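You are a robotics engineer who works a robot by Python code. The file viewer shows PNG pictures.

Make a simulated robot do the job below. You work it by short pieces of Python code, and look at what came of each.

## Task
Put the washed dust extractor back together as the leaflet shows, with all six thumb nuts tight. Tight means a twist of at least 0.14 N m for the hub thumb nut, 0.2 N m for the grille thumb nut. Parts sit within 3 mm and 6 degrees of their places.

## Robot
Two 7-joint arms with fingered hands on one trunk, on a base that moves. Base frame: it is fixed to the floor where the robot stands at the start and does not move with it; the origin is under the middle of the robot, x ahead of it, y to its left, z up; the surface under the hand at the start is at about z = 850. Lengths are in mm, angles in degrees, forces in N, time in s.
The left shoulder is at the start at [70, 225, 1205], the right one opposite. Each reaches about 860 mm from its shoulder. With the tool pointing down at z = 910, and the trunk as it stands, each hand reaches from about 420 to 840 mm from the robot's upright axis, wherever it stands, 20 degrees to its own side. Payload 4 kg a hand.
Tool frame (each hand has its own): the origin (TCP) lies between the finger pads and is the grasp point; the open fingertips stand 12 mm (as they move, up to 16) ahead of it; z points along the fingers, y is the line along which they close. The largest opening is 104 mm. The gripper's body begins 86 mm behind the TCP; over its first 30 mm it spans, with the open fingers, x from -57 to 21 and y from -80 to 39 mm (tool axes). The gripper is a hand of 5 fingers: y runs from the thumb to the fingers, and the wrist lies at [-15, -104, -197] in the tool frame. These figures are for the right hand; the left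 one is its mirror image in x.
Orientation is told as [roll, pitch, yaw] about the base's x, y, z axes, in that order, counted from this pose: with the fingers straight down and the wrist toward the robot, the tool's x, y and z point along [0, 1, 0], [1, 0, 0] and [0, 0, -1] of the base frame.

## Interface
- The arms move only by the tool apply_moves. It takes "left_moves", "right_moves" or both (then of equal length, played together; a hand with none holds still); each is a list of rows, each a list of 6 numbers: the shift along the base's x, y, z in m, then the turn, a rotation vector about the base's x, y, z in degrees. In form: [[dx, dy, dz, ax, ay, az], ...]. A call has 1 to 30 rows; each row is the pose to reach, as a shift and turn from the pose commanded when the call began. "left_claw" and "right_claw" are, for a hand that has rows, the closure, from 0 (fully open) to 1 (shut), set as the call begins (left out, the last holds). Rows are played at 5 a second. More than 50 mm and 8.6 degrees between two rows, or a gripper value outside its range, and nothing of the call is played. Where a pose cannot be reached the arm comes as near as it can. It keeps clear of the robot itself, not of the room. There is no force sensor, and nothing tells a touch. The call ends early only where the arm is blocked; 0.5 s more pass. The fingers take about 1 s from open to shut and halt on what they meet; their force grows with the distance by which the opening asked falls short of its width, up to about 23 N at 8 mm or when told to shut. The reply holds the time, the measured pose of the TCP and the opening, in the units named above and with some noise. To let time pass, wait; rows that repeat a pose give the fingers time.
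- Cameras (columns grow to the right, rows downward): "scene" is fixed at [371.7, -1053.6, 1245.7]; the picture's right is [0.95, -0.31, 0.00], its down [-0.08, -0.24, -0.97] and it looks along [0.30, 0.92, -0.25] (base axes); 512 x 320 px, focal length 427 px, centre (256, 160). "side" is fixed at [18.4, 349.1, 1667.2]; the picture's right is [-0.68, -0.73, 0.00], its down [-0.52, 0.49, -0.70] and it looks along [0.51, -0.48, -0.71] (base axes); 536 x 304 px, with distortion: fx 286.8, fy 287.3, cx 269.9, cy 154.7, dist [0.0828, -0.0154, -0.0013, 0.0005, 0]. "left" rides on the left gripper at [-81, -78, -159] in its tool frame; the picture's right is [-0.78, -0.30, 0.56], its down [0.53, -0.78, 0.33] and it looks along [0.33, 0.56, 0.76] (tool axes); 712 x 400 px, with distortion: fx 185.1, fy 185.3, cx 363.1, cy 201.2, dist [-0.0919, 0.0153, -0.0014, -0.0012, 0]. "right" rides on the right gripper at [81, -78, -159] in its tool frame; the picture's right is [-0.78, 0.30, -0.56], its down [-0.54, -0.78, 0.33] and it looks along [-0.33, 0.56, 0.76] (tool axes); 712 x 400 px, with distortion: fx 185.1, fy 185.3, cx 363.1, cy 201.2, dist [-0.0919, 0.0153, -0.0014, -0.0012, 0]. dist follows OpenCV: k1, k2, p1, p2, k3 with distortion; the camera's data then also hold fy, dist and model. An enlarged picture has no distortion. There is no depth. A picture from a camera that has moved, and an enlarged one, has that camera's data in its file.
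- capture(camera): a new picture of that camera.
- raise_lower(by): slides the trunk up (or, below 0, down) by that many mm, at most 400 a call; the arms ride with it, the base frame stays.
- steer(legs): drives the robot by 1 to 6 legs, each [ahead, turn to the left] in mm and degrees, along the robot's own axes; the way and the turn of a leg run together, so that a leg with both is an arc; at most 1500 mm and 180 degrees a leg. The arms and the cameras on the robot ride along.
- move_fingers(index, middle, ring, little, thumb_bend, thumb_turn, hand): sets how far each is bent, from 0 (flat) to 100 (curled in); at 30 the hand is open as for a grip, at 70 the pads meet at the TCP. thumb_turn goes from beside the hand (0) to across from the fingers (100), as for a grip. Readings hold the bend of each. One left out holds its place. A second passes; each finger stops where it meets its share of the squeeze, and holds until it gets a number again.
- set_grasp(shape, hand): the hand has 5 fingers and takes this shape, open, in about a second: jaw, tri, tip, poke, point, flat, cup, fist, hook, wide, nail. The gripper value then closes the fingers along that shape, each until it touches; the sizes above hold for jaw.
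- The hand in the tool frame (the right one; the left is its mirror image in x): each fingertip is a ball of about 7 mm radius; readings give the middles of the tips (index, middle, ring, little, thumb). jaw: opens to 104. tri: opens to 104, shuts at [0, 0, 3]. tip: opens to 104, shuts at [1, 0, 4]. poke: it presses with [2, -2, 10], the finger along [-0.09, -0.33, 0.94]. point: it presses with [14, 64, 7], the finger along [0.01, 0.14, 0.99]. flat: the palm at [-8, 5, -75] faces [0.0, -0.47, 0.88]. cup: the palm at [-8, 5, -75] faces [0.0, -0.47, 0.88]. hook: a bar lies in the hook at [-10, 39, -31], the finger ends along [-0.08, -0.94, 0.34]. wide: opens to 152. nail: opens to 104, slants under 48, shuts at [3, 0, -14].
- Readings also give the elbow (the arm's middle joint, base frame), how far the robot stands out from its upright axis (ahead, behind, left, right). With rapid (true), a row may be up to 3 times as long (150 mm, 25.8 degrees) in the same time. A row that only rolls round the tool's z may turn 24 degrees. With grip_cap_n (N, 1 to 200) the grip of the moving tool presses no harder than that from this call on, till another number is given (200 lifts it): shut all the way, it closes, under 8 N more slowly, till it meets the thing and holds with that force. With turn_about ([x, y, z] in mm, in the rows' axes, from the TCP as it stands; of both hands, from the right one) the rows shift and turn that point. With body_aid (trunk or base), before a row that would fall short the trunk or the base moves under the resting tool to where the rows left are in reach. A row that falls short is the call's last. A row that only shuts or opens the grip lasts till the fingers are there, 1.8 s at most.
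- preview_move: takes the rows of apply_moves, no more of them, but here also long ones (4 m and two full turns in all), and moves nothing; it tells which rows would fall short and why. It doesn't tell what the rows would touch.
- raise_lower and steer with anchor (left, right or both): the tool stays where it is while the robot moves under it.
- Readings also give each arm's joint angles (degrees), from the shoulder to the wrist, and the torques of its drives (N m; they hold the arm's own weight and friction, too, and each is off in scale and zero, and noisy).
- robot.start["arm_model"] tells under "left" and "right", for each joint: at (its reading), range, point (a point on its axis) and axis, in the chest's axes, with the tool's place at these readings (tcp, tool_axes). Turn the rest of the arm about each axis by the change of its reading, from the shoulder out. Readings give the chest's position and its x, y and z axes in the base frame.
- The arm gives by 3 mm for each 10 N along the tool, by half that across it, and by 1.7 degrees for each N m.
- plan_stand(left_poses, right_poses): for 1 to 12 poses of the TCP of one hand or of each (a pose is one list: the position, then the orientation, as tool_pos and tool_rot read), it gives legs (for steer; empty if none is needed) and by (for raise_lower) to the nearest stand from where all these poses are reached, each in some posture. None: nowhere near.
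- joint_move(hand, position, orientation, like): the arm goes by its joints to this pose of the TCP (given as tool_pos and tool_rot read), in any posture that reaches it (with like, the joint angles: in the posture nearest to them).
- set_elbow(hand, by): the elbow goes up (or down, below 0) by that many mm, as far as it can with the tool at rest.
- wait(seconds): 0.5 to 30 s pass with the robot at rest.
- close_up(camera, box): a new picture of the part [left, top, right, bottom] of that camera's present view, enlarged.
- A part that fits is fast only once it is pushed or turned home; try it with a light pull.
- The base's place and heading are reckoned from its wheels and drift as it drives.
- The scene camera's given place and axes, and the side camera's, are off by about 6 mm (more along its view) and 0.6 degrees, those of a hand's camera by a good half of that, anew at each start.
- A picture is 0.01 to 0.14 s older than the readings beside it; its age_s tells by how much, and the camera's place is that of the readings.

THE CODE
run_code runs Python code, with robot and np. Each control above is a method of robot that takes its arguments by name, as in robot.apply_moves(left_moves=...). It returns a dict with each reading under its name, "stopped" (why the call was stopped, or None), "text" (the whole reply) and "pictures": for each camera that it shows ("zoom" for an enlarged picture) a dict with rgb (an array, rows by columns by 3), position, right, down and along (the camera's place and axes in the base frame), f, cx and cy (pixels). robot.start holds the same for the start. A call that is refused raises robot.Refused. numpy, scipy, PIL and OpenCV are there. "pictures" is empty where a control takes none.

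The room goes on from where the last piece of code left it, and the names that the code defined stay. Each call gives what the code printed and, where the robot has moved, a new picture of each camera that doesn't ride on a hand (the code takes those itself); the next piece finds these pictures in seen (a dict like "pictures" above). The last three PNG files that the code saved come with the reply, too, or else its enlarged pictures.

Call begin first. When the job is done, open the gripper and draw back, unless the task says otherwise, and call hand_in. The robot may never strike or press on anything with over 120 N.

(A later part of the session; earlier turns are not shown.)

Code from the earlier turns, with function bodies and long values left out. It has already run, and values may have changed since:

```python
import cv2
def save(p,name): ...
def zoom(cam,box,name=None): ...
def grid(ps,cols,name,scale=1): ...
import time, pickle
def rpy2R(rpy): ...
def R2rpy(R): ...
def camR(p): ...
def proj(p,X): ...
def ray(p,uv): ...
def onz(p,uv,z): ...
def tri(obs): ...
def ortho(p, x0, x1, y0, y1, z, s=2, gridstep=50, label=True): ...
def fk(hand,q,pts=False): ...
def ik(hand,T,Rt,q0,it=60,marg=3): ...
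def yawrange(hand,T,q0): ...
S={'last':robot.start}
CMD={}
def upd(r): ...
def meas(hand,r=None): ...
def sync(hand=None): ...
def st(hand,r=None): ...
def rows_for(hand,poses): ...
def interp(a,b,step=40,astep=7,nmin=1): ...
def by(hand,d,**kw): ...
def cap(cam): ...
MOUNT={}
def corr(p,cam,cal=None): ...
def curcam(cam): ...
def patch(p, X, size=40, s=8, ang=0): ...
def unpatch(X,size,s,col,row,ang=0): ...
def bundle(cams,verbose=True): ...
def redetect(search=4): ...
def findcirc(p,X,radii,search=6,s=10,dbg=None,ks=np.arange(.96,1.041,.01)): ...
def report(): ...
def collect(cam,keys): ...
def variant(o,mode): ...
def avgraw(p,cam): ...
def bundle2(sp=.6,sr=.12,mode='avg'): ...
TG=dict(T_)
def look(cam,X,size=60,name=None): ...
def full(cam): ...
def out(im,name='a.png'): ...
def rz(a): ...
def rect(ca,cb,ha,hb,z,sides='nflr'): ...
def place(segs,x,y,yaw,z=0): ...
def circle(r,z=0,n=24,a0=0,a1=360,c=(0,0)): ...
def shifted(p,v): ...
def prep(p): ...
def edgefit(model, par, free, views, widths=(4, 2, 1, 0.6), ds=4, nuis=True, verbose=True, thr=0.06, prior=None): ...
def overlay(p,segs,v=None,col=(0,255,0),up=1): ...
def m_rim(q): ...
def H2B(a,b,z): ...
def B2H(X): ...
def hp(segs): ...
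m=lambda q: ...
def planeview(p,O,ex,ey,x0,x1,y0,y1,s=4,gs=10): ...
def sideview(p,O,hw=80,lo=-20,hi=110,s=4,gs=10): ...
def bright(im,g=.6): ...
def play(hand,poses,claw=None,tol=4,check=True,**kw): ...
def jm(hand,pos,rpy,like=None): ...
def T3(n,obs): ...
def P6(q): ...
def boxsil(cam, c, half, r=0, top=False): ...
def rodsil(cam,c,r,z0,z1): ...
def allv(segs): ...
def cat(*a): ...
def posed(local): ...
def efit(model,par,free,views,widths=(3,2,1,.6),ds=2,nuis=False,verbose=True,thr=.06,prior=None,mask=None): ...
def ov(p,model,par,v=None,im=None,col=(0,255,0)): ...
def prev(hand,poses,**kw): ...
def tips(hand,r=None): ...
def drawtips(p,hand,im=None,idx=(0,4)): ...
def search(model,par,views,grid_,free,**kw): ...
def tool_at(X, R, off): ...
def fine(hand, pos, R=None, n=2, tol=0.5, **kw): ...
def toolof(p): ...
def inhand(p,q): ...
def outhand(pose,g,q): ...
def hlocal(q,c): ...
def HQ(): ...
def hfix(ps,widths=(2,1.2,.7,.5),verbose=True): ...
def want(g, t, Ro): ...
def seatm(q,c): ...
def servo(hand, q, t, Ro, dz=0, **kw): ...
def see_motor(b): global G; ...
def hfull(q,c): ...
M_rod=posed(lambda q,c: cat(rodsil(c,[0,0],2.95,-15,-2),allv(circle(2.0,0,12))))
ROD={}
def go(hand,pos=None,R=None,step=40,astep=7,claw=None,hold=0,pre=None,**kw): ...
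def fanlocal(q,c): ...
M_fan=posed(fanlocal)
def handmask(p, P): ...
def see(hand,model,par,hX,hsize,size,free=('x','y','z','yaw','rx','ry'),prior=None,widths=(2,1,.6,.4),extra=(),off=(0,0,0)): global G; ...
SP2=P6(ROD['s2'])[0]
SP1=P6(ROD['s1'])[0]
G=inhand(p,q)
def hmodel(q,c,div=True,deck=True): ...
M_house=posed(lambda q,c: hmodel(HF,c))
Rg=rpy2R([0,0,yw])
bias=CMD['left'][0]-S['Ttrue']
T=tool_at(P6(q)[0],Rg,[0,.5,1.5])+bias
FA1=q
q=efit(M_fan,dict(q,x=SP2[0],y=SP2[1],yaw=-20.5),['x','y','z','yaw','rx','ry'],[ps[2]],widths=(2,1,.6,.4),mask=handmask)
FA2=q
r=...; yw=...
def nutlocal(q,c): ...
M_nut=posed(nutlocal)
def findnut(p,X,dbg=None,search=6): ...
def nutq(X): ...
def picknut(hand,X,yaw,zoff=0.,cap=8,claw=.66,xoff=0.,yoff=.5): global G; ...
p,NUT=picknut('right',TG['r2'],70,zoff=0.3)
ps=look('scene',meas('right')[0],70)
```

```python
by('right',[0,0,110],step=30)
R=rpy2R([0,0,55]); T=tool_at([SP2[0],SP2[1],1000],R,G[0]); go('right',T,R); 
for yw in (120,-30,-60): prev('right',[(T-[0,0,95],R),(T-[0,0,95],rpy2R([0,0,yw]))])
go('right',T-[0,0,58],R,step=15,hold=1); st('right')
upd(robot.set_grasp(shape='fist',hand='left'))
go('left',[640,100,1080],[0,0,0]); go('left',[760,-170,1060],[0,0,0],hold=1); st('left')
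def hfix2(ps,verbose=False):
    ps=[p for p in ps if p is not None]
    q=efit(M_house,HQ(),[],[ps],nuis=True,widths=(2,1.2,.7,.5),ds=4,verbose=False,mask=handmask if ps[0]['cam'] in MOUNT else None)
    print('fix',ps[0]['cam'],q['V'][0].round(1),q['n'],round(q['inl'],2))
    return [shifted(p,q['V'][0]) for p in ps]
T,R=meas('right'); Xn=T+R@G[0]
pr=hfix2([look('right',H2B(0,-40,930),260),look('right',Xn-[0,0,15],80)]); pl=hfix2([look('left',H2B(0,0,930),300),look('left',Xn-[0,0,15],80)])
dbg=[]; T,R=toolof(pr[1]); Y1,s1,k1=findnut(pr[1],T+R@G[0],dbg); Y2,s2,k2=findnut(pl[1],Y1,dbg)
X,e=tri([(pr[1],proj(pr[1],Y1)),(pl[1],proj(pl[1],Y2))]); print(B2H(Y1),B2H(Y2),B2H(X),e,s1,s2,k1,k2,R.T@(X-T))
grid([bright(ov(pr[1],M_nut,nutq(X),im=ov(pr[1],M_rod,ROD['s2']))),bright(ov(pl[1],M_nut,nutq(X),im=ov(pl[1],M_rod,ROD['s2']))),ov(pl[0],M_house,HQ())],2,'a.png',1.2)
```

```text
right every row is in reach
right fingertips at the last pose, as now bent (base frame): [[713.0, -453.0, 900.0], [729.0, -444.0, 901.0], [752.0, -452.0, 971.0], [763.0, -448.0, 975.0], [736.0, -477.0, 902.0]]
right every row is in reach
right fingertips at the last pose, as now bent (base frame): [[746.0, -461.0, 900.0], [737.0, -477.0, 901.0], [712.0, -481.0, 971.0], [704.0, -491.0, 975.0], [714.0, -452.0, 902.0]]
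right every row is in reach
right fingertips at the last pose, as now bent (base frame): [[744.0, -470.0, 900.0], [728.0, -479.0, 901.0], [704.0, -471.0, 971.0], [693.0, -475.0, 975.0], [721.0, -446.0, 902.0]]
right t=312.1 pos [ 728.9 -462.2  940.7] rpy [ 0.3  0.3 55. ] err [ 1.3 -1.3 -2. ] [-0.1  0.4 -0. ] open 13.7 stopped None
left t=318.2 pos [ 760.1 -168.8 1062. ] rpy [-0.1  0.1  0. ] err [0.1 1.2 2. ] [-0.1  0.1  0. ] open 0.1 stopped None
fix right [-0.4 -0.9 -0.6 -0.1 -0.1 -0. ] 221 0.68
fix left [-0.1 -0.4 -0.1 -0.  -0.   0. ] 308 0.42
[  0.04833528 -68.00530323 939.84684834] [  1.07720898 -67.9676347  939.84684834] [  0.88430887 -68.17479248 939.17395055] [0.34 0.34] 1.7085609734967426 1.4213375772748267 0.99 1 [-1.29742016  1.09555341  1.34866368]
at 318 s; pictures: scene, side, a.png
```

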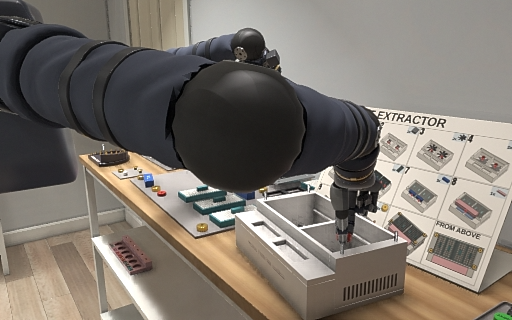

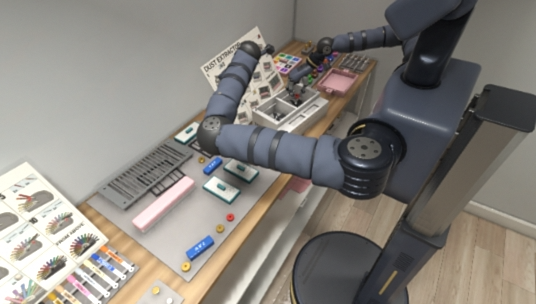

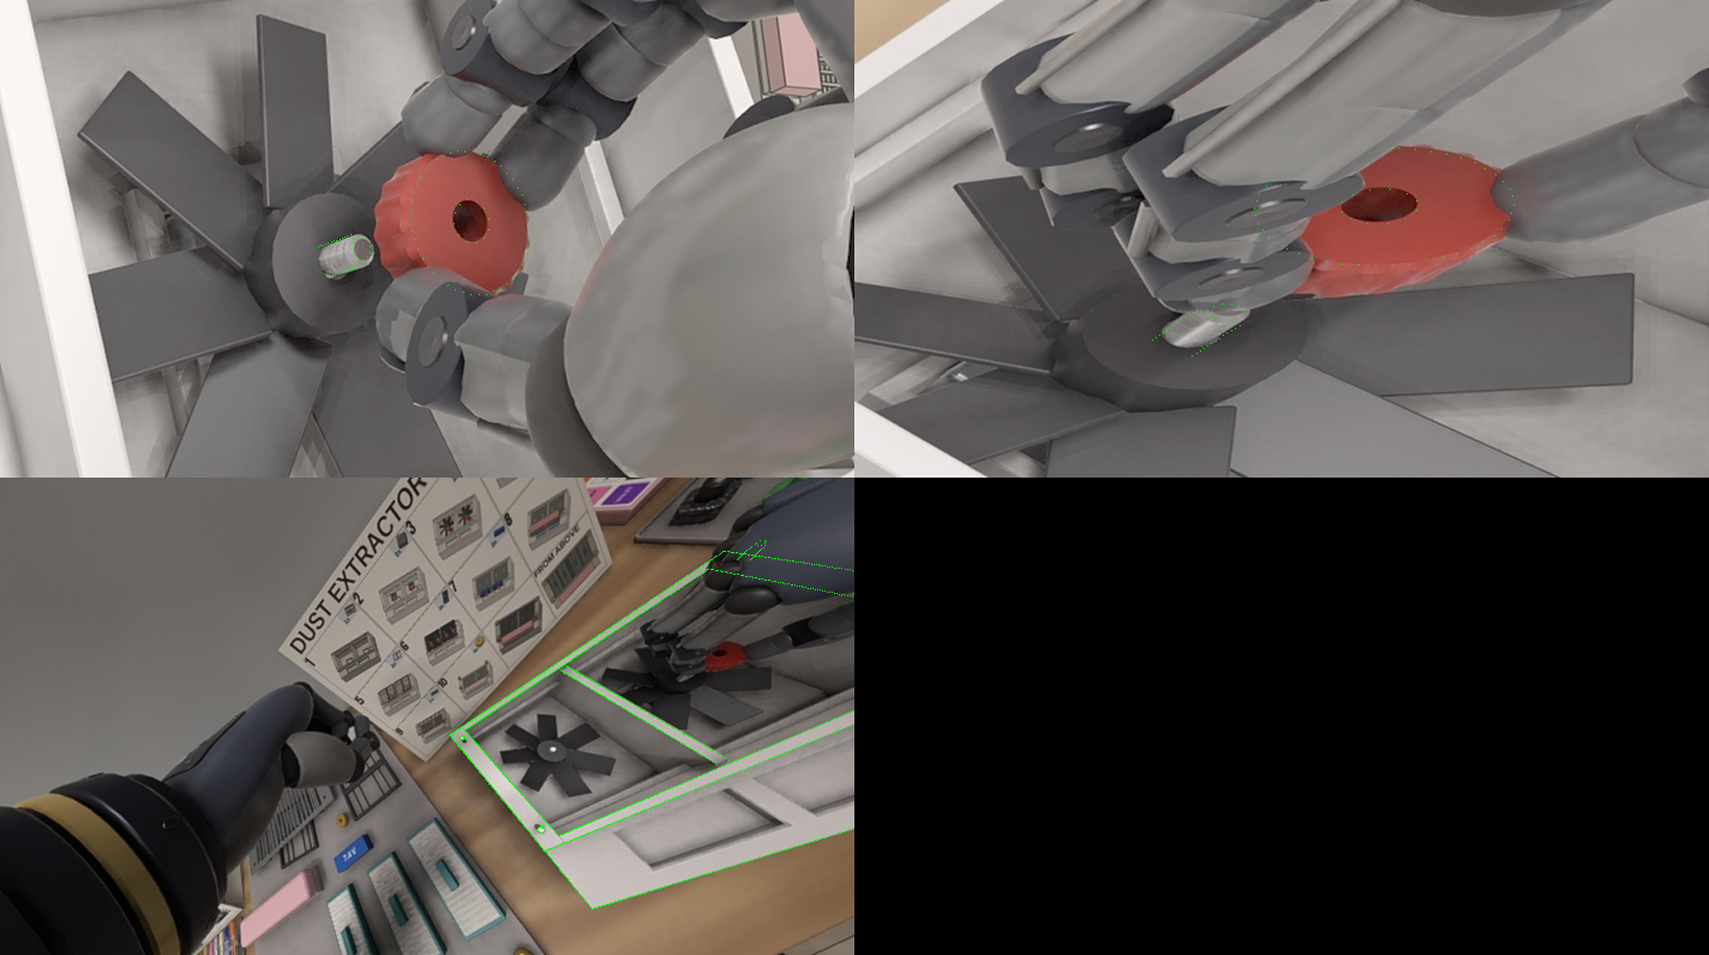

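```python
def seenut(hand,hX,hsize=260,verbose=True,extra=()):
    global G
    T,R=meas(hand); Xn=T+R@G[0]
    ps=[look(hand,hX,hsize),look(hand,Xn,90)]+[look(hand,X,s_) for X,s_ in extra]; ps=hfix2(ps); T,R=toolof(ps[1]); S['Ttrue']=T
    Y,sc,k=findnut(ps[1],T+R@G[0],search=4); G=(R.T@(Y-T),G[1])
    q=efit(M_nut,nutq(Y),['x','y','rx','ry'],[ps[1]],widths=(1,.6,.4),mask=handmask,verbose=False)
    if verbose: print('nut',B2H(Y).round(2),'hand',G[0].round(2),'sc %.2f k %.2f tilt %.1f %.1f'%(sc,k,q['rx'],q['ry']),'open',S['last'][hand+'_opening'])
    return ps,Y
d=SP2-Y1; by('right',[d[0]-.1,d[1],917.4-Y1[2]],step=8,hold=2); st('right')
ps,Y=seenut('right',H2B(0,-40,930)); print(B2H(SP2))
q=efit(M_fan,FA2,['x','y','yaw'],[ps[1]],widths=(2,1,.6,.4),mask=handmask); print(B2H(P6(q)[0]))
pl=look('left',Y,80)
grid([bright(ov(ps[1],M_nut,nutq(Y),im=ov(ps[1],M_fan,q))),bright(pl['rgb'])],2,'a.png',1.2)
```

```text
right t=319.2 pos [ 727.1 -460.2  918.2] rpy [ 0.2 -0.1 55.1] err [-0.3 -0.6 -2. ] [0.2 0.1 0.1] open 14.2 stopped None
fix right [-0.2 -0.9 -0.7 -0.  -0.1  0. ] 204 0.67
nut [  0.54 -67.1  916.71] hand [-0.59  0.66  0.68] sc 1.54 k 0.98 tilt -0.9 1.0 open 14.2
[  0.08848185 -66.67483332 904.87240781]
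{'x': 726.88, 'y': -461.24, 'yaw': -20.48} n 164 med 0.101 inl 0.75
[ -1.00218889 -67.45822009 896.13472142]
at 319 s; pictures: scene, side, a.png
```

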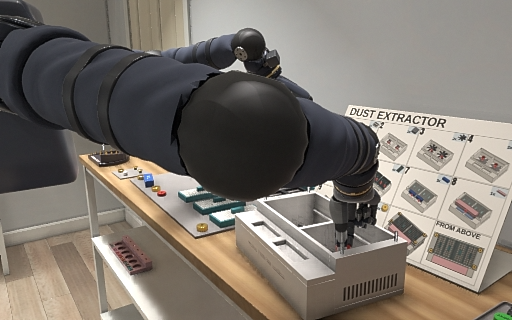

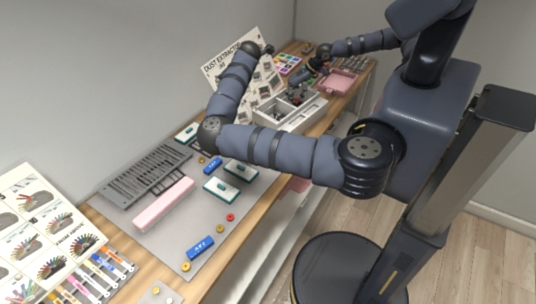

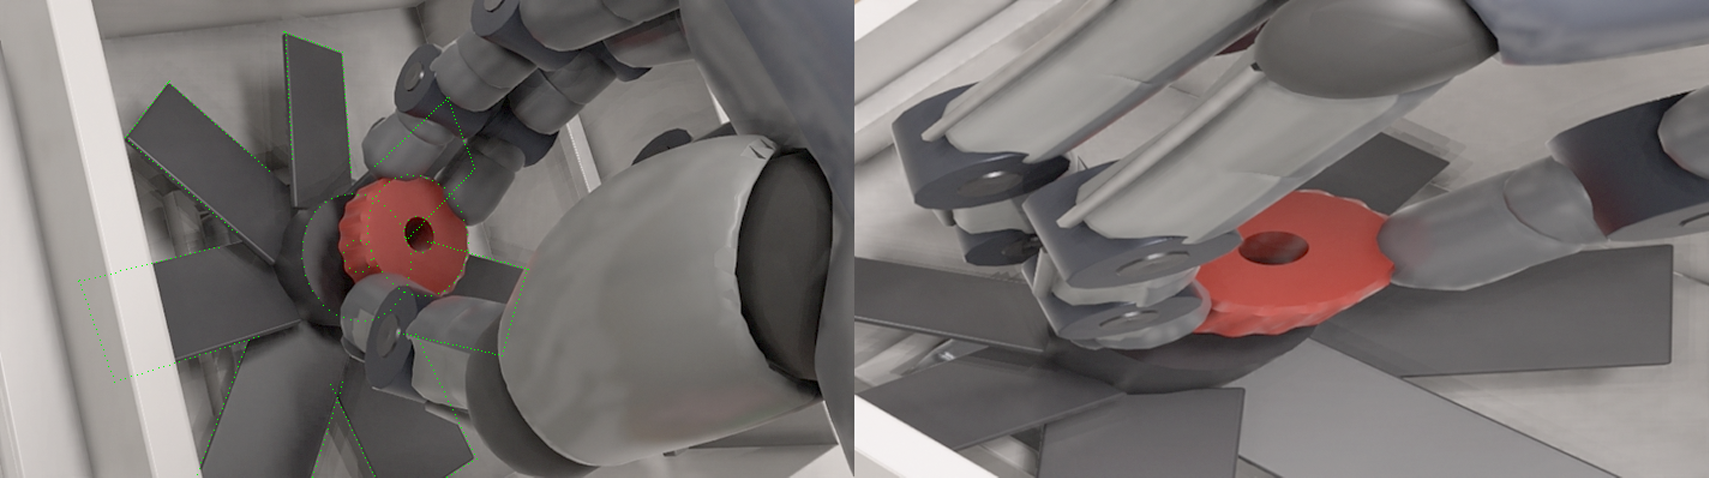

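```python
def onaxis(p,uv,A):
    # height at which the pixel's ray passes the vertical axis through A, and the miss distance
    d=ray(p,uv); o=p['position']; t=((A[:2]-o[:2])@d[:2])/(d[:2]@d[:2]); X=o+t*d
    return X[2],float(d[0]*(X[1]-A[1])-d[1]*(X[0]-A[0]))/np.linalg.norm(d[:2])
by('right',[-.5,.3,0],hold=1)
for i in range(3):
    by('right',[0,0,-2],hold=2,check=False); st('right')
    ps,Y=seenut('right',H2B(0,-40,930)); print('   on axis z, miss',np.round(onaxis(ps[1],proj(ps[1],Y),SP2),2),'cmd-true',(CMD['right'][0]-S['Ttrue']).round(2),S['last']['right_joint torques'])
pl=look('left',Y,60)
grid([bright(ov(ps[1],M_nut,nutq(Y))),bright(pl['rgb'])],2,'a.png',1.2)
```

```text
right t=320.4 pos [ 727.8 -460.5  917.5] rpy [ 0.3 -0.1 55.1] err [ 0.9 -1.2 -0.7] [0.3 0.2 0.1] open 14.2 stopped None
fix right [-0.9 -0.8 -0.6 -0.  -0.1  0. ] 205 0.68
nut [ -0.24 -67.02 915.29] hand [-0.54  0.7   0.68] sc 1.60 k 0.98 tilt -1.7 -0.1 open 14.2
   on axis z, miss [914.83  -0.33] cmd-true [0.18 1.72 2.26] [11.17, 3.15, 6.85, 1.32, 0.14, 0.65, 0.02]
right t=321.1 pos [ 725.9 -460.2  915.1] rpy [ 0.3 -0.1 55.1] err [-1.  -0.9 -1.1] [0.3 0.2 0.1] open 14.2 stopped None
fix right [ 0.1 -0.3 -0.6 -0.  -0.1  0. ] 204 0.66
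nut [ -0.15 -67.05 912.75] hand [-0.56  0.71  0.68] sc 1.59 k 0.98 tilt -1.8 -0.3 open 14.2
   on axis z, miss [912.42  -0.36] cmd-true [0.1  1.74 2.8 ] [11.5, 3.48, 6.88, 1.49, 0.16, 0.68, 0.02]
right t=321.8 pos [ 726.8 -460.5  912.6] rpy [ 0.3 -0.1 55.1] err [-0.1 -1.2 -1.6] [0.3 0.2 0.1] open 14.2 stopped None
fix right [ 0.1 -0.5 -1.2 -0.1 -0.1  0. ] 203 0.65
nut [ -0.15 -67.01 910.6 ] hand [-0.51  0.7   0.68] sc 1.49 k 0.98 tilt 0.3 1.4 open 14.2
   on axis z, miss [910.26  -0.33] cmd-true [0.07 1.73 2.95] [11.22, 3.32, 7.05, 1.07, 0.1, 0.65, 0.01]
at 322 s; pictures: scene, side, a.png
```

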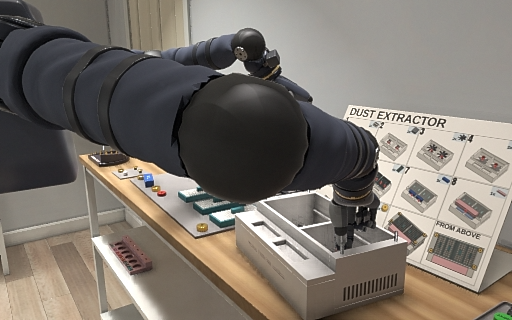

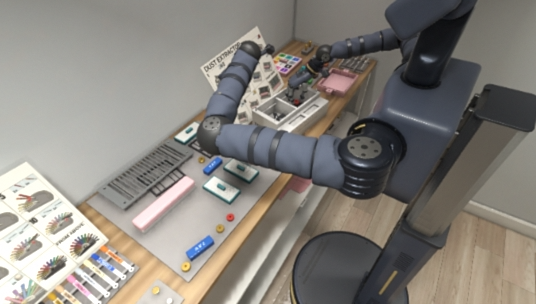

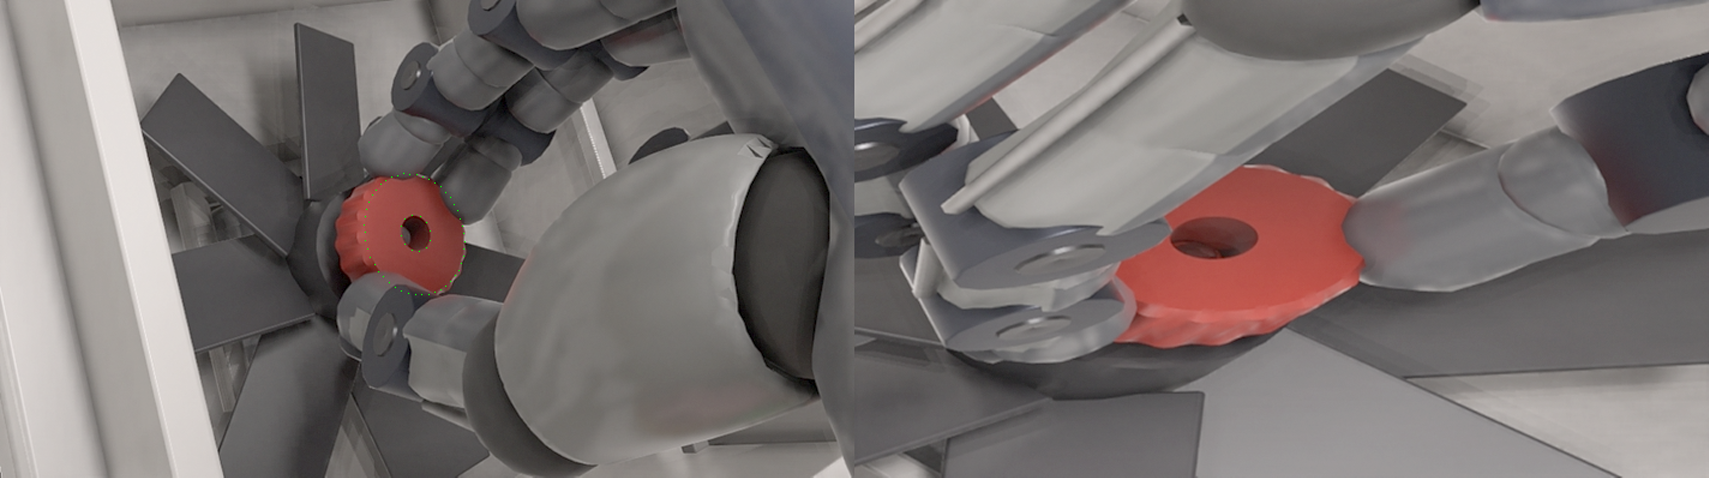

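```python
for i in range(3):
    by('right',[0,0,-1.3],hold=2,check=False); st('right')
    ps,Y=seenut('right',H2B(0,-40,930)); ct=CMD['right'][0]-S['Ttrue']; print('   on axis z, miss',np.round(onaxis(ps[1],proj(ps[1],Y),SP2),2),'cmd-true',ct.round(2),S['last']['right_joint torques'])
    if ct[2]<1.3: break
pl=look('left',Y,60)
grid([bright(ov(ps[1],M_nut,nutq(Y))),bright(pl['rgb'])],2,'a.png',1.2)
```

```text
right t=322.5 pos [ 728.  -459.   911.2] rpy [ 0.3 -0.2 55.1] err [ 1.1  0.3 -1.7] [0.3 0.1 0.1] open 14.3 stopped None
fix right [-0.5 -0.9 -0.8 -0.  -0.   0. ] 204 0.65
nut [ -0.09 -66.85 909.56] hand [-0.49  0.66  0.68] sc 1.48 k 0.98 tilt 0.4 0.8 open 14.3
   on axis z, miss [909.31  -0.17] cmd-true [-0.01  1.54  2.69] [11.09, 4.35, 6.94, 0.69, 0.06, 0.66, -0.01]
right t=323.2 pos [ 727.8 -459.   910.7] rpy [ 0.2 -0.2 55.1] err [ 0.9  0.3 -0.9] [0.3 0.  0.1] open 15.0 stopped None
fix right [-0.4 -0.9 -0.8 -0.  -0.  -0. ] 204 0.67
nut [  0.13 -66.85 909.05] hand [-0.78  0.91  0.68] sc 1.51 k 0.98 tilt 0.7 -0.1 open 15.0
   on axis z, miss [909.11  -0.17] cmd-true [0.14 1.56 1.9 ] [10.45, 3.43, 6.69, 0.87, -0.05, 0.56, -0.03]
right t=323.9 pos [ 727.3 -458.7  911. ] rpy [ 0.2 -0.2 55.1] err [0.4 0.6 0.7] [0.3 0.  0.1] open 15.0 stopped None
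fix right [-0.8 -1.  -0.8 -0.1 -0.1 -0. ] 201 0.56
nut [  0.21 -66.5  908.93] hand [-1.23  1.11  0.68] sc 1.50 k 0.99 tilt -1.3 -0.8 open 15.0
   on axis z, miss [909.1    0.18] cmd-true [0.58 1.1  0.73] [10.26, 3.52, 5.81, 0.65, -0.05, 0.42, -0.03]
at 324 s; pictures: scene, side, a.png
```

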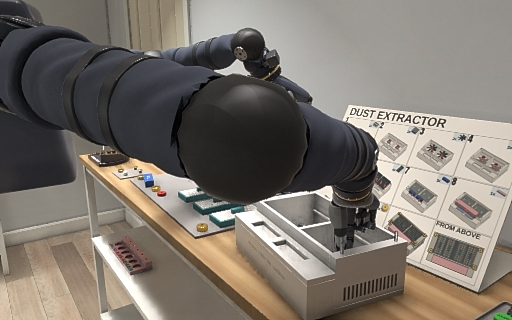

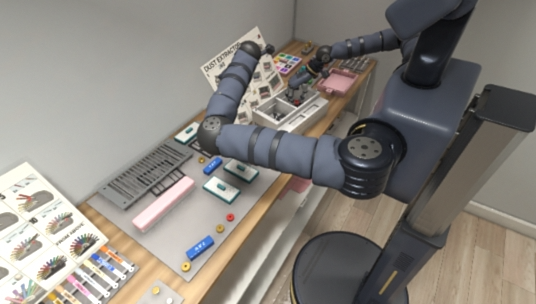

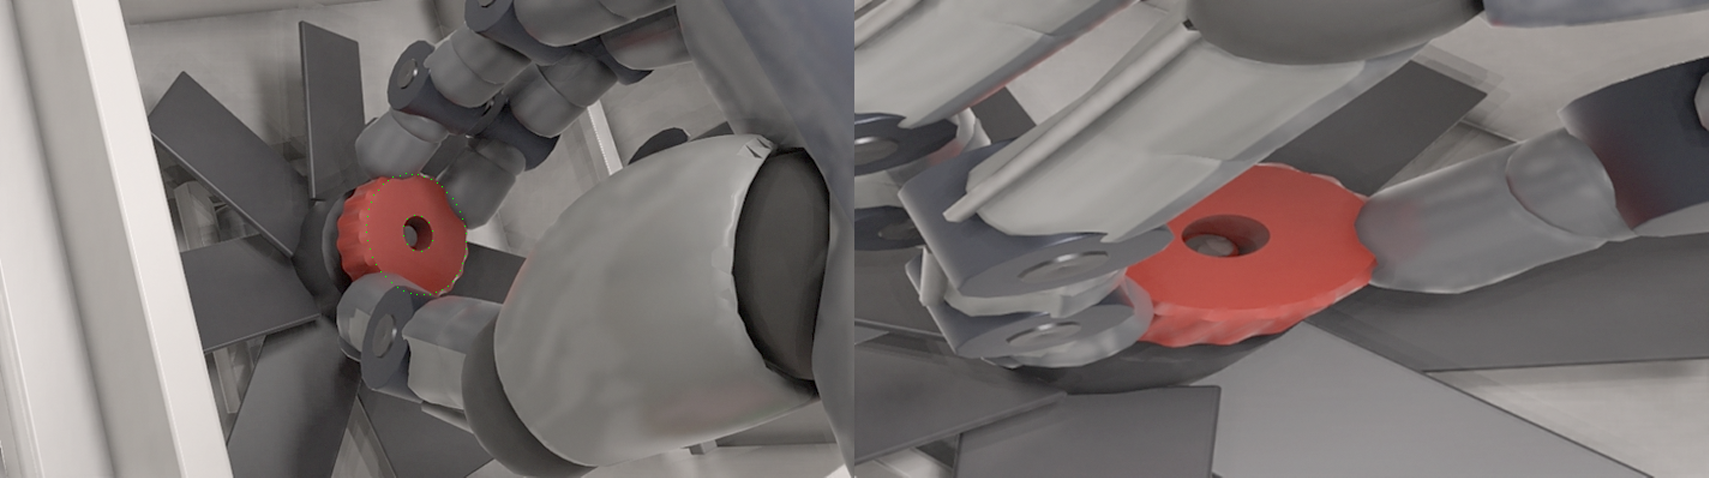

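```python
go('left',[760,-110,1070],hold=1)
AX=dict(c=CMD['right'][0][:2]+(CMD['right'][1]@G[0]*[1,1,0])[:2]+[-.3,.2])   # commanded-frame axis
def nutpose(hand,c,z,yaw,g=(0,0)):
    R=rpy2R([0,0,yaw]); return np.array([c[0],c[1],z])-R@np.array([g[0],g[1],0]),R
def yaw_of(hand): return R2rpy(CMD[hand][1])[2]
def twist(hand,c,z,y1,g=(0,0),astep=8,hold=0,claw=None,**kw):
    y0=yaw_of(hand); z0=CMD[hand][0][2]; n=max(1,int(np.ceil(abs(y1-y0)/astep)))
    poses=[nutpose(hand,c,z0+(z-z0)*min(1,2*k/n),y0+(y1-y0)*k/n,g) for k in range(1,n+1)]
    return play(hand,poses+[poses[-1]]*hold,claw,**kw)
def tq(hand,n=1):
    a=[S['last'][hand+'_joint torques']]
    for i in range(n-1): a.append(upd(robot.wait(seconds=.5))[hand+'_joint torques'])
    return np.mean(a,0)
g=G[0][:2].copy(); zc=CMD['right'][0][2]+.5; print(AX,zc)
for y1 in (35,15,-5,-25):
    r=twist('right',AX['c'],zc,y1,g,astep=5,hold=1); st('right'); print('  ',tq('right',3).round(2),r['right_fingertips'][0],r['right_fingertips'][1],r['right_fingertips'][4])
ps,Y=seenut('right',H2B(0,-40,930)); ct=CMD['right'][0]-S['Ttrue']; print('   on axis z, miss',np.round(onaxis(ps[1],proj(ps[1],Y),SP2),2),'cmd-true',ct.round(2))
pl=look('left',Y,60)
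grid([bright(ov(ps[1],M_nut,nutq(Y))),bright(pl['rgb'])],2,'a.png',1.2)
```

```text
{'c': array([ 728.27438391, -458.86866993])} 910.8313429960521
right t=326.3 pos [ 727.1 -458.2  910.9] rpy [ 0.1 -0.2 35. ] err [0.4 0.3 0.1] [ 0.2 -0.1  0. ] open 15.4 stopped None
   [ 9.59  3.83  6.04  1.13 -0.22  0.31  0.01] [8.5, 14.0, 4.0] [-10.4, 13.9, 3.4] [0.1, -17.1, 3.2]
right t=328.5 pos [ 728.  -459.5  911. ] rpy [ 0.1 -0.4 14.8] err [ 1.1 -1.5  0.2] [ 0.2 -0.4 -0.2] open 13.7 stopped None
   [ 9.86  2.86  5.48  1.62 -0.31  0.22  0.04] [8.5, 14.0, 4.0] [-9.7, 14.2, 3.9] [-0.2, -17.2, 3.3]
right t=330.5 pos [ 728.5 -459.   911.1] rpy [ 0.3 -0.3 -4.9] err [ 1.2 -1.5  0.3] [ 0.3 -0.3  0.1] open 12.9 stopped None
   [10.79  3.09  5.98  1.44 -0.65  0.08  0.05] [9.0, 13.0, 4.1] [-9.7, 14.2, 3.9] [0.2, -17.3, 4.3]
right t=332.7 pos [ 727.2 -458.3  911.2] rpy [  0.3   0.  -25.3] err [-0.6 -1.   0.4] [ 0.3 -0.1 -0.3] open 12.9 stopped None
   [11.77  2.14  5.63  1.71 -0.43  0.22  0.08] [9.0, 13.0, 4.1] [-9.7, 14.2, 3.9] [-0.1, -17.3, 3.2]
fix right [ 0.   0.5 -0.2  0.1 -0.   0.1] 203 0.64
nut [  0.34 -65.15 908.76] hand [-0.97  0.49  0.68] sc 1.46 k 0.99 tilt -0.1 0.1 open 13.3
   on axis z, miss [906.75   0.54] cmd-true [-0.16  0.44  1.39]
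Traceback (most recent call last):
  File "code75", line 20, in <module>
    grid([bright(ov(ps[1],M_nut,nutq(Y))),bright(pl['rgb'])],2,'a.png',1.2)
                                                 ~~^^^^^^^
TypeError: 'NoneType' object is not subscriptable
at 334 s; pictures: scene, side, 614_zoom.png, 615_zoom.png
```

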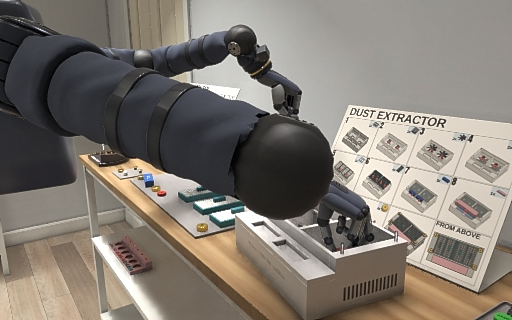

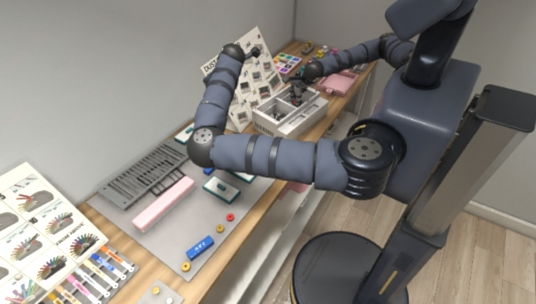

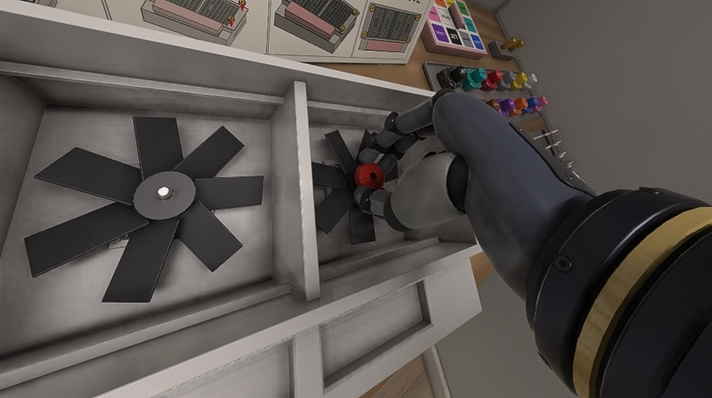

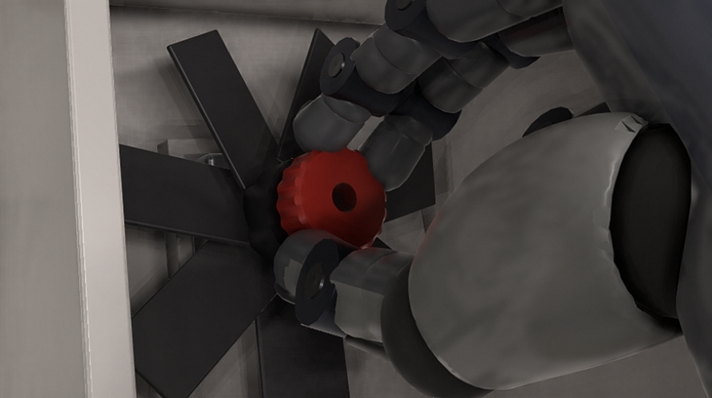

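```python
go('right',CMD['right'][0]+[0,0,1.5],hold=0); go('right',claw=0.68,hold=3); st('right')
zc=CMD['right'][0][2]
twist('right',AX['c'],zc,100,g,hold=1); st('right')
def nutstate(hand,A,zguess,hX,hsize=260,extra=()):
    ps=hfix2([look(hand,hX,hsize),look(hand,[A[0],A[1],zguess],70)]+[look(hand,X,s_) for X,s_ in extra]); T,R=toolof(ps[1]); S['Ttrue']=T
    Y,sc,k=findnut(ps[1],np.array([A[0],A[1],zguess]),search=4); z,miss=onaxis(ps[1],proj(ps[1],Y),A)
    print('nut z %.2f miss %.2f sc %.2f k %.2f'%(z,miss,sc,k),'tool-axis',(T-[A[0],A[1],z]).round(2),'cmd-true',(CMD[hand][0]-T).round(2))
    return ps,z
ps,zn=nutstate('right',SP2,908.8,H2B(0,-40,930))
out(cv2.resize(bright(ps[1]['rgb']),None,fx=1.3,fy=1.3))
```

```text
right t=335.9 pos [ 727.4 -457.8  911.1] rpy [  0.2   0.2 -25.1] err [-0.4 -0.5 -1.2] [ 0.3  0.1 -0.1] open 32.4 stopped None
right t=339.5 pos [ 727.8 -460.2  911.3] rpy [  0.1  -0.1 100.3] err [ 0.5 -0.  -1. ] [0.1 0.1 0.3] open 32.4 stopped None
fix right [ 0.1  0.9 -1.4 -0.1 -0.  -0. ] 252 0.51
nut z 910.64 miss 1.48 sc 1.59 k 0.99 tool-axis [ 0.02  0.52 -1.01] cmd-true [-0.65 -0.33  2.7 ]
at 340 s; pictures: scene, side, a.png
```

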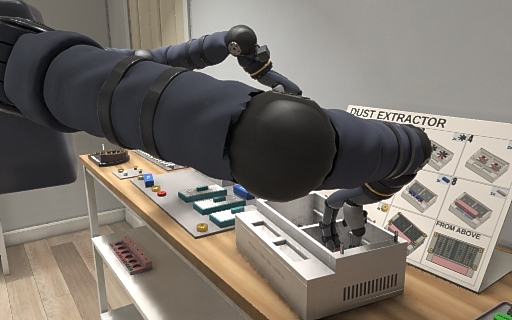

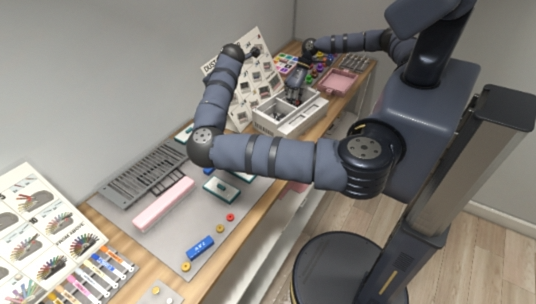

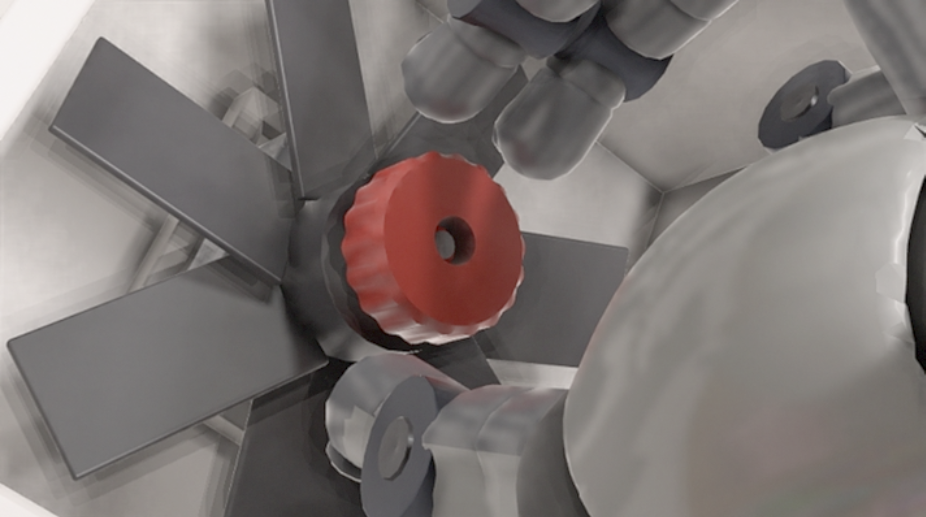

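```python
def nutmask(A,zt):
    def m(p,P):
        ok=handmask(p,P); c=p['position']
        for z in np.linspace(zt-10.5,zt,4):
            t=(z-c[2])/(P[:,2]-c[2]); Q=c[:2]+(P[:,:2]-c[:2])*t[:,None]; ok&=np.linalg.norm(Q-A[:2],axis=1)>13.5
        return ok
    return m
def hubstate(hand,FA,zg,verbose=True):
    X=P6(FA)[0]; p=look(hand,X+[0,0,5],100); T,R=toolof(p)
    q=search(M_fan,FA,[p],[dict(yaw=a) for a in (0,-10,-20,10,20)],['x','y','yaw'],widths=(3,1.5,.6,.4),mask=nutmask(X,zg)) if verbose else efit(M_fan,FA,['x','y','yaw'],[p],widths=(3,1.5,.6,.4),mask=nutmask(X,zg),verbose=False)
    A=P6(q)[0]; Y,sc,k=findnut(p,np.array([A[0],A[1],zg]),search=3); z,miss=onaxis(p,proj(p,Y),A)
    g_=R.T@(np.array([A[0],A[1],z])-T)
    print('  nut top - hub top %.2f miss %.2f sc %.2f | fan yaw %.1f inl %.2f | nut in tool'%(z-A[2],miss,sc,q['yaw'],q['inl']),g_.round(2))
    return p,q,z,g_
FA2.update(z=895.5,rx=0,ry=0)
p,FA2,zn,g_=hubstate('right',FA2,909)
def stroke(hand,y0,y1,g_,cap=10,zt=.5,push=.8,log=False):
    # at yaw y0 with open fingers; g_: nut top in the tool frame as measured
    R=CMD[hand][1]; c=CMD[hand][0]+R@g_; AX['c']=c[:2]; z=c[2]+zt
    P=nutpose(hand,c,z,y0,(0,.6)); go(hand,P[0],P[1]); r=go(hand,claw=1.0,hold=2,grip_cap_n=cap)
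    f0=r[hand+'_fingertips']; t0=np.array(r[hand+'_joint torques'])
    r=twist(hand,c,z-push,y1,(0,.6),hold=1,check=False); f1=r[hand+'_fingertips']; st(hand)
    print('  tips',f0[0],f0[1],f0[4],'->',f1[0],f1[1],f1[4],'tq',tq(hand).round(2)[4:])
    go(hand,CMD[hand][0]+[0,0,push],check=False); go(hand,claw=0.68,hold=3,check=False)
    twist(hand,c,z,y0,(0,.6),hold=1)
for i in range(2):
    stroke('right',100,-20,g_); p,FA2,zn,g_=hubstate('right',FA2,zn)
out(cv2.resize(bright(ov(p,M_fan,FA2)),None,fx=1.3,fy=1.3))
```

```text
{'x': 727.5, 'y': -459.02, 'yaw': -20.35} 176 0.72
  nut top - hub top 14.59 miss 0.17 sc 1.44 | fan yaw -20.4 inl 0.72 | nut in tool [-0.09  1.49  1.04]
right t=345.0 pos [ 727.1 -459.5  909.2] rpy [  0.1  -0.3 -20.2] err [ 0.6 -1.  -1.8] [-0.  -0.3 -0.2] open 17.9 stopped None
  tips [8.3, 15.3, 3.8] [-8.7, 14.9, 3.7] [0.4, -17.9, 3.3] -> [9.5, 14.1, 4.7] [-8.7, 14.8, 3.6] [0.6, -16.8, 3.5] tq [-0.51 -0.41 -0.07]
{'x': 727.29, 'y': -458.98, 'yaw': -21.99} 177 0.76
  nut top - hub top 14.24 miss 0.11 sc 1.47 | fan yaw -22.0 inl 0.76 | nut in tool [0.33 0.4  1.  ]
right t=356.4 pos [ 726.6 -460.2  909.7] rpy [  0.2  -0.2 -19.9] err [ 0.4 -1.5 -0.8] [ 0.1 -0.3  0.1] open 15.3 stopped None
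  tips [9.1, 15.1, 4.4] [-8.3, 16.8, 3.7] [0.8, -15.7, 2.7] -> [9.1, 15.1, 4.4] [-8.7, 15.5, 3.9] [0.8, -15.7, 2.7] tq [-0.58 -0.02  0.01]
{'x': 727.07, 'y': -459.12, 'yaw': -21.54} 176 0.77
  nut top - hub top 13.78 miss 0.05 sc 1.44 | fan yaw -21.5 inl 0.77 | nut in tool [0.62 0.95 0.89]
at 363 s; pictures: scene, side, a.png
```

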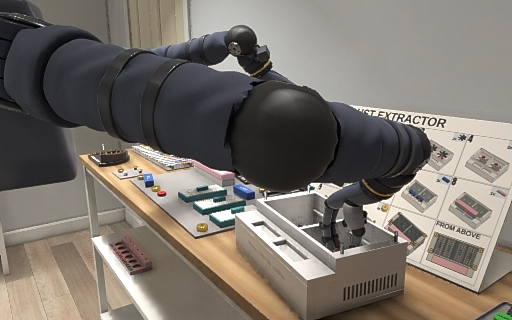

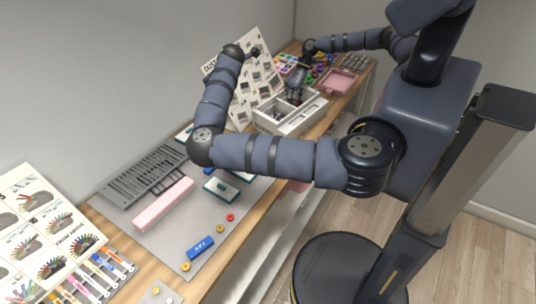

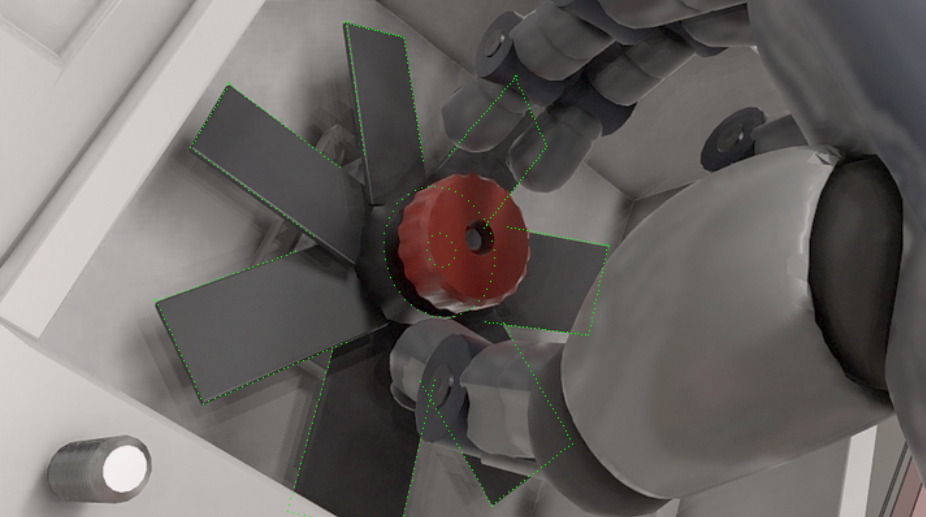

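```python
t0=time.time()
for i in range(5):
    stroke('right',100,-20,g_); p,FA2,zn,g_=hubstate('right',FA2,zn-.4,verbose=False)
print(time.time()-t0,S['last']['right_joint angles'],S['last']['right_elbow'],S['last']['chest position'])
out(cv2.resize(bright(p['rgb']),None,fx=1.3,fy=1.3))
```

```text
right t=369.0 pos [ 726.8 -458.6  909.1] rpy [  0.1  -0.1 -20. ] err [ 1.2 -0.1 -1. ] [ 0.1 -0.1  0. ] open 14.6 stopped None
  tips [8.9, 16.2, 5.1] [-9.1, 16.1, 4.1] [1.4, -16.4, 2.7] -> [10.6, 15.4, 4.4] [-9.0, 15.2, 3.5] [1.4, -16.4, 2.7] tq [-0.56 -0.45 -0.06]
  nut top - hub top 13.34 miss 0.23 sc 1.46 | fan yaw -21.4 inl 0.78 | nut in tool [-0.1   0.66  0.44]
right t=380.3 pos [ 726.4 -459.2  909.6] rpy [  0.1  -0.3 -20. ] err [ 0.7 -0.8 -0.6] [-0.  -0.3  0. ] open 15.3 stopped None
  tips [8.9, 13.8, 4.2] [-9.0, 14.6, 4.7] [-0.2, -17.5, 2.8] -> [8.9, 13.8, 4.2] [-9.4, 14.9, 3.2] [1.3, -16.7, 3.5] tq [-0.55 -0.37  0.03]
  nut top - hub top 12.97 miss 0.34 sc 1.49 | fan yaw -20.8 inl 0.77 | nut in tool [0.03 0.57 0.31]
right t=392.1 pos [ 726.4 -458.8  909.9] rpy [  0.4  -0.2 -20.1] err [ 0.8 -0.3 -0.5] [ 0.3 -0.3 -0.1] open 15.5 stopped None
  tips [10.3, 14.6, 3.3] [-8.8, 15.8, 3.8] [0.4, -16.5, 2.6] -> [9.9, 14.6, 3.2] [-9.9, 15.0, 4.2] [0.4, -16.5, 2.6] tq [-0.62 -0.04  0.  ]
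  nut top - hub top 12.69 miss 0.25 sc 1.52 | fan yaw -20.4 inl 0.77 | nut in tool [-0.21 -0.34  1.16]
right t=403.5 pos [ 726.5 -459.6  910.4] rpy [  0.4   0.  -20.2] err [ 0.5 -0.3  0.7] [ 0.4 -0.1 -0.2] open 17.0 stopped None
  tips [8.9, 15.3, 4.2] [-8.1, 15.7, 2.9] [-0.7, -18.4, 2.2] -> [9.2, 14.0, 3.9] [-8.7, 15.8, 4.9] [-0.7, -18.4, 2.2] tq [-0.63 -0.28  0.04]
  nut top - hub top 12.27 miss 0.32 sc 1.49 | fan yaw -20.4 inl 0.80 | nut in tool [0.   1.01 0.73]
right t=414.6 pos [ 726.  -459.6  910.3] rpy [  0.3  -0.2 -20.3] err [ 0.1 -0.7  0.8] [ 0.2 -0.3 -0.3] open 16.9 stopped None
  tips [9.2, 13.7, 4.4] [-9.2, 15.2, 3.8] [0.0, -17.2, 3.5] -> [9.2, 13.7, 4.4] [-9.2, 15.2, 3.8] [0.0, -17.2, 3.5] tq [-0.29 -0.13 -0.02]
  nut top - hub top 12.18 miss 0.27 sc 1.50 | fan yaw -20.1 inl 0.81 | nut in tool [0.12 0.99 2.08]
86.55846667289734 [79.8, 61.6, -97.1, 85.7, 123.9, -60.4, -77.5] [510.9, -726.4, 1196.1] [165.8, -286.6, 1229.7]
at 421 s; pictures: scene, side, a.png
```

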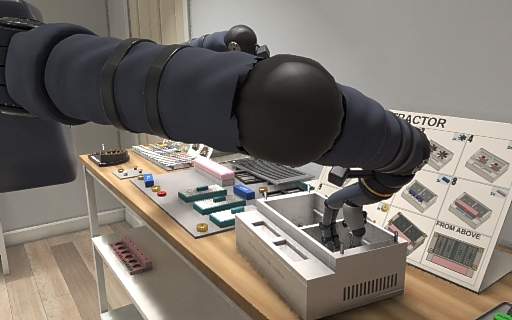

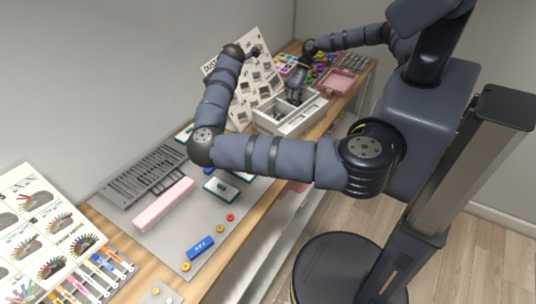

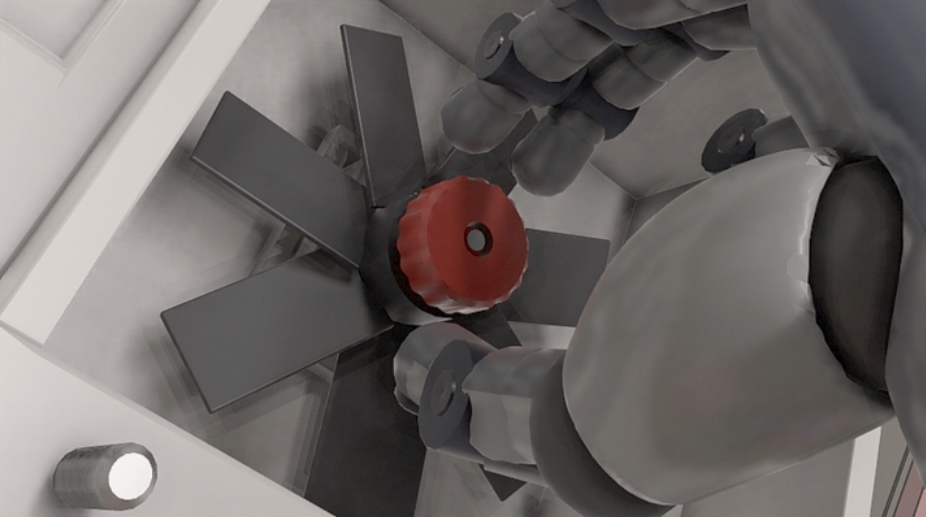

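```python
for i in range(3):
    stroke('right',100,-20,g_); p,FA2,zn,g_=hubstate('right',FA2,zn-.4,verbose=False); print('  cmd z',CMD['right'][0][2].round(2),S['last']['right_tool_pos'],S['last']['chest position'])
out(cv2.resize(bright(p['rgb']),None,fx=1.3,fy=1.3))
```

```text
right t=426.4 pos [ 726.7 -458.9  907.8] rpy [  0.4  -0.1 -20.2] err [ 1.  -0.3 -0.1] [ 0.3 -0.2 -0.2] open 16.3 stopped None
  tips [9.1, 13.0, 3.8] [-9.3, 15.2, 4.1] [0.6, -16.7, 3.1] -> [9.1, 13.0, 3.8] [-9.3, 15.2, 4.1] [0.0, -15.8, 2.4] tq [-0.58 -0.25 -0.04]
  nut top - hub top 12.13 miss 0.22 sc 1.53 | fan yaw -19.6 inl 0.65 | nut in tool [-1.17  0.45  0.49]
  cmd z 908.68 [726.3, -460.4, 908.8] [165.6, -286.1, 1230.8]
right t=437.8 pos [ 726.2 -460.   907.9] rpy [  0.2  -0.4 -20.1] err [-0.7 -1.5  0. ] [ 0.1 -0.4 -0.1] open 17.2 stopped None
  tips [9.3, 14.7, 3.2] [-9.0, 13.6, 3.8] [-0.2, -18.2, 2.4] -> [9.4, 14.4, 4.8] [-8.3, 13.7, 2.5] [-0.2, -18.2, 2.4] tq [-0.46 -0.1   0.01]
  nut top - hub top 11.44 miss 0.32 sc 1.51 | fan yaw -19.7 inl 0.79 | nut in tool [0.71 0.73 0.48]
  cmd z 908.69 [728.4, -459.3, 908.7] [165.3, -287.2, 1222.5]
right t=449.2 pos [ 725.5 -458.7  907.9] rpy [  0.3  -0.4 -20. ] err [-0.7 -0.2 -0. ] [ 0.1 -0.5  0. ] open 16.1 stopped None
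  tips [9.4, 14.1, 4.2] [-8.1, 13.8, 4.1] [0.1, -17.6, 2.7] -> [9.5, 14.1, 5.5] [-9.1, 15.1, 3.5] [0.1, -17.6, 2.7] tq [-0.41  0.02 -0.03]
  nut top - hub top 11.00 miss 0.23 sc 1.40 | fan yaw -17.8 inl 0.79 | nut in tool [0.09 0.77 1.53]
  cmd z 908.71 [727.7, -459.2, 909.0] [164.8, -285.7, 1230.0]
at 455 s; pictures: scene, side, a.png
```

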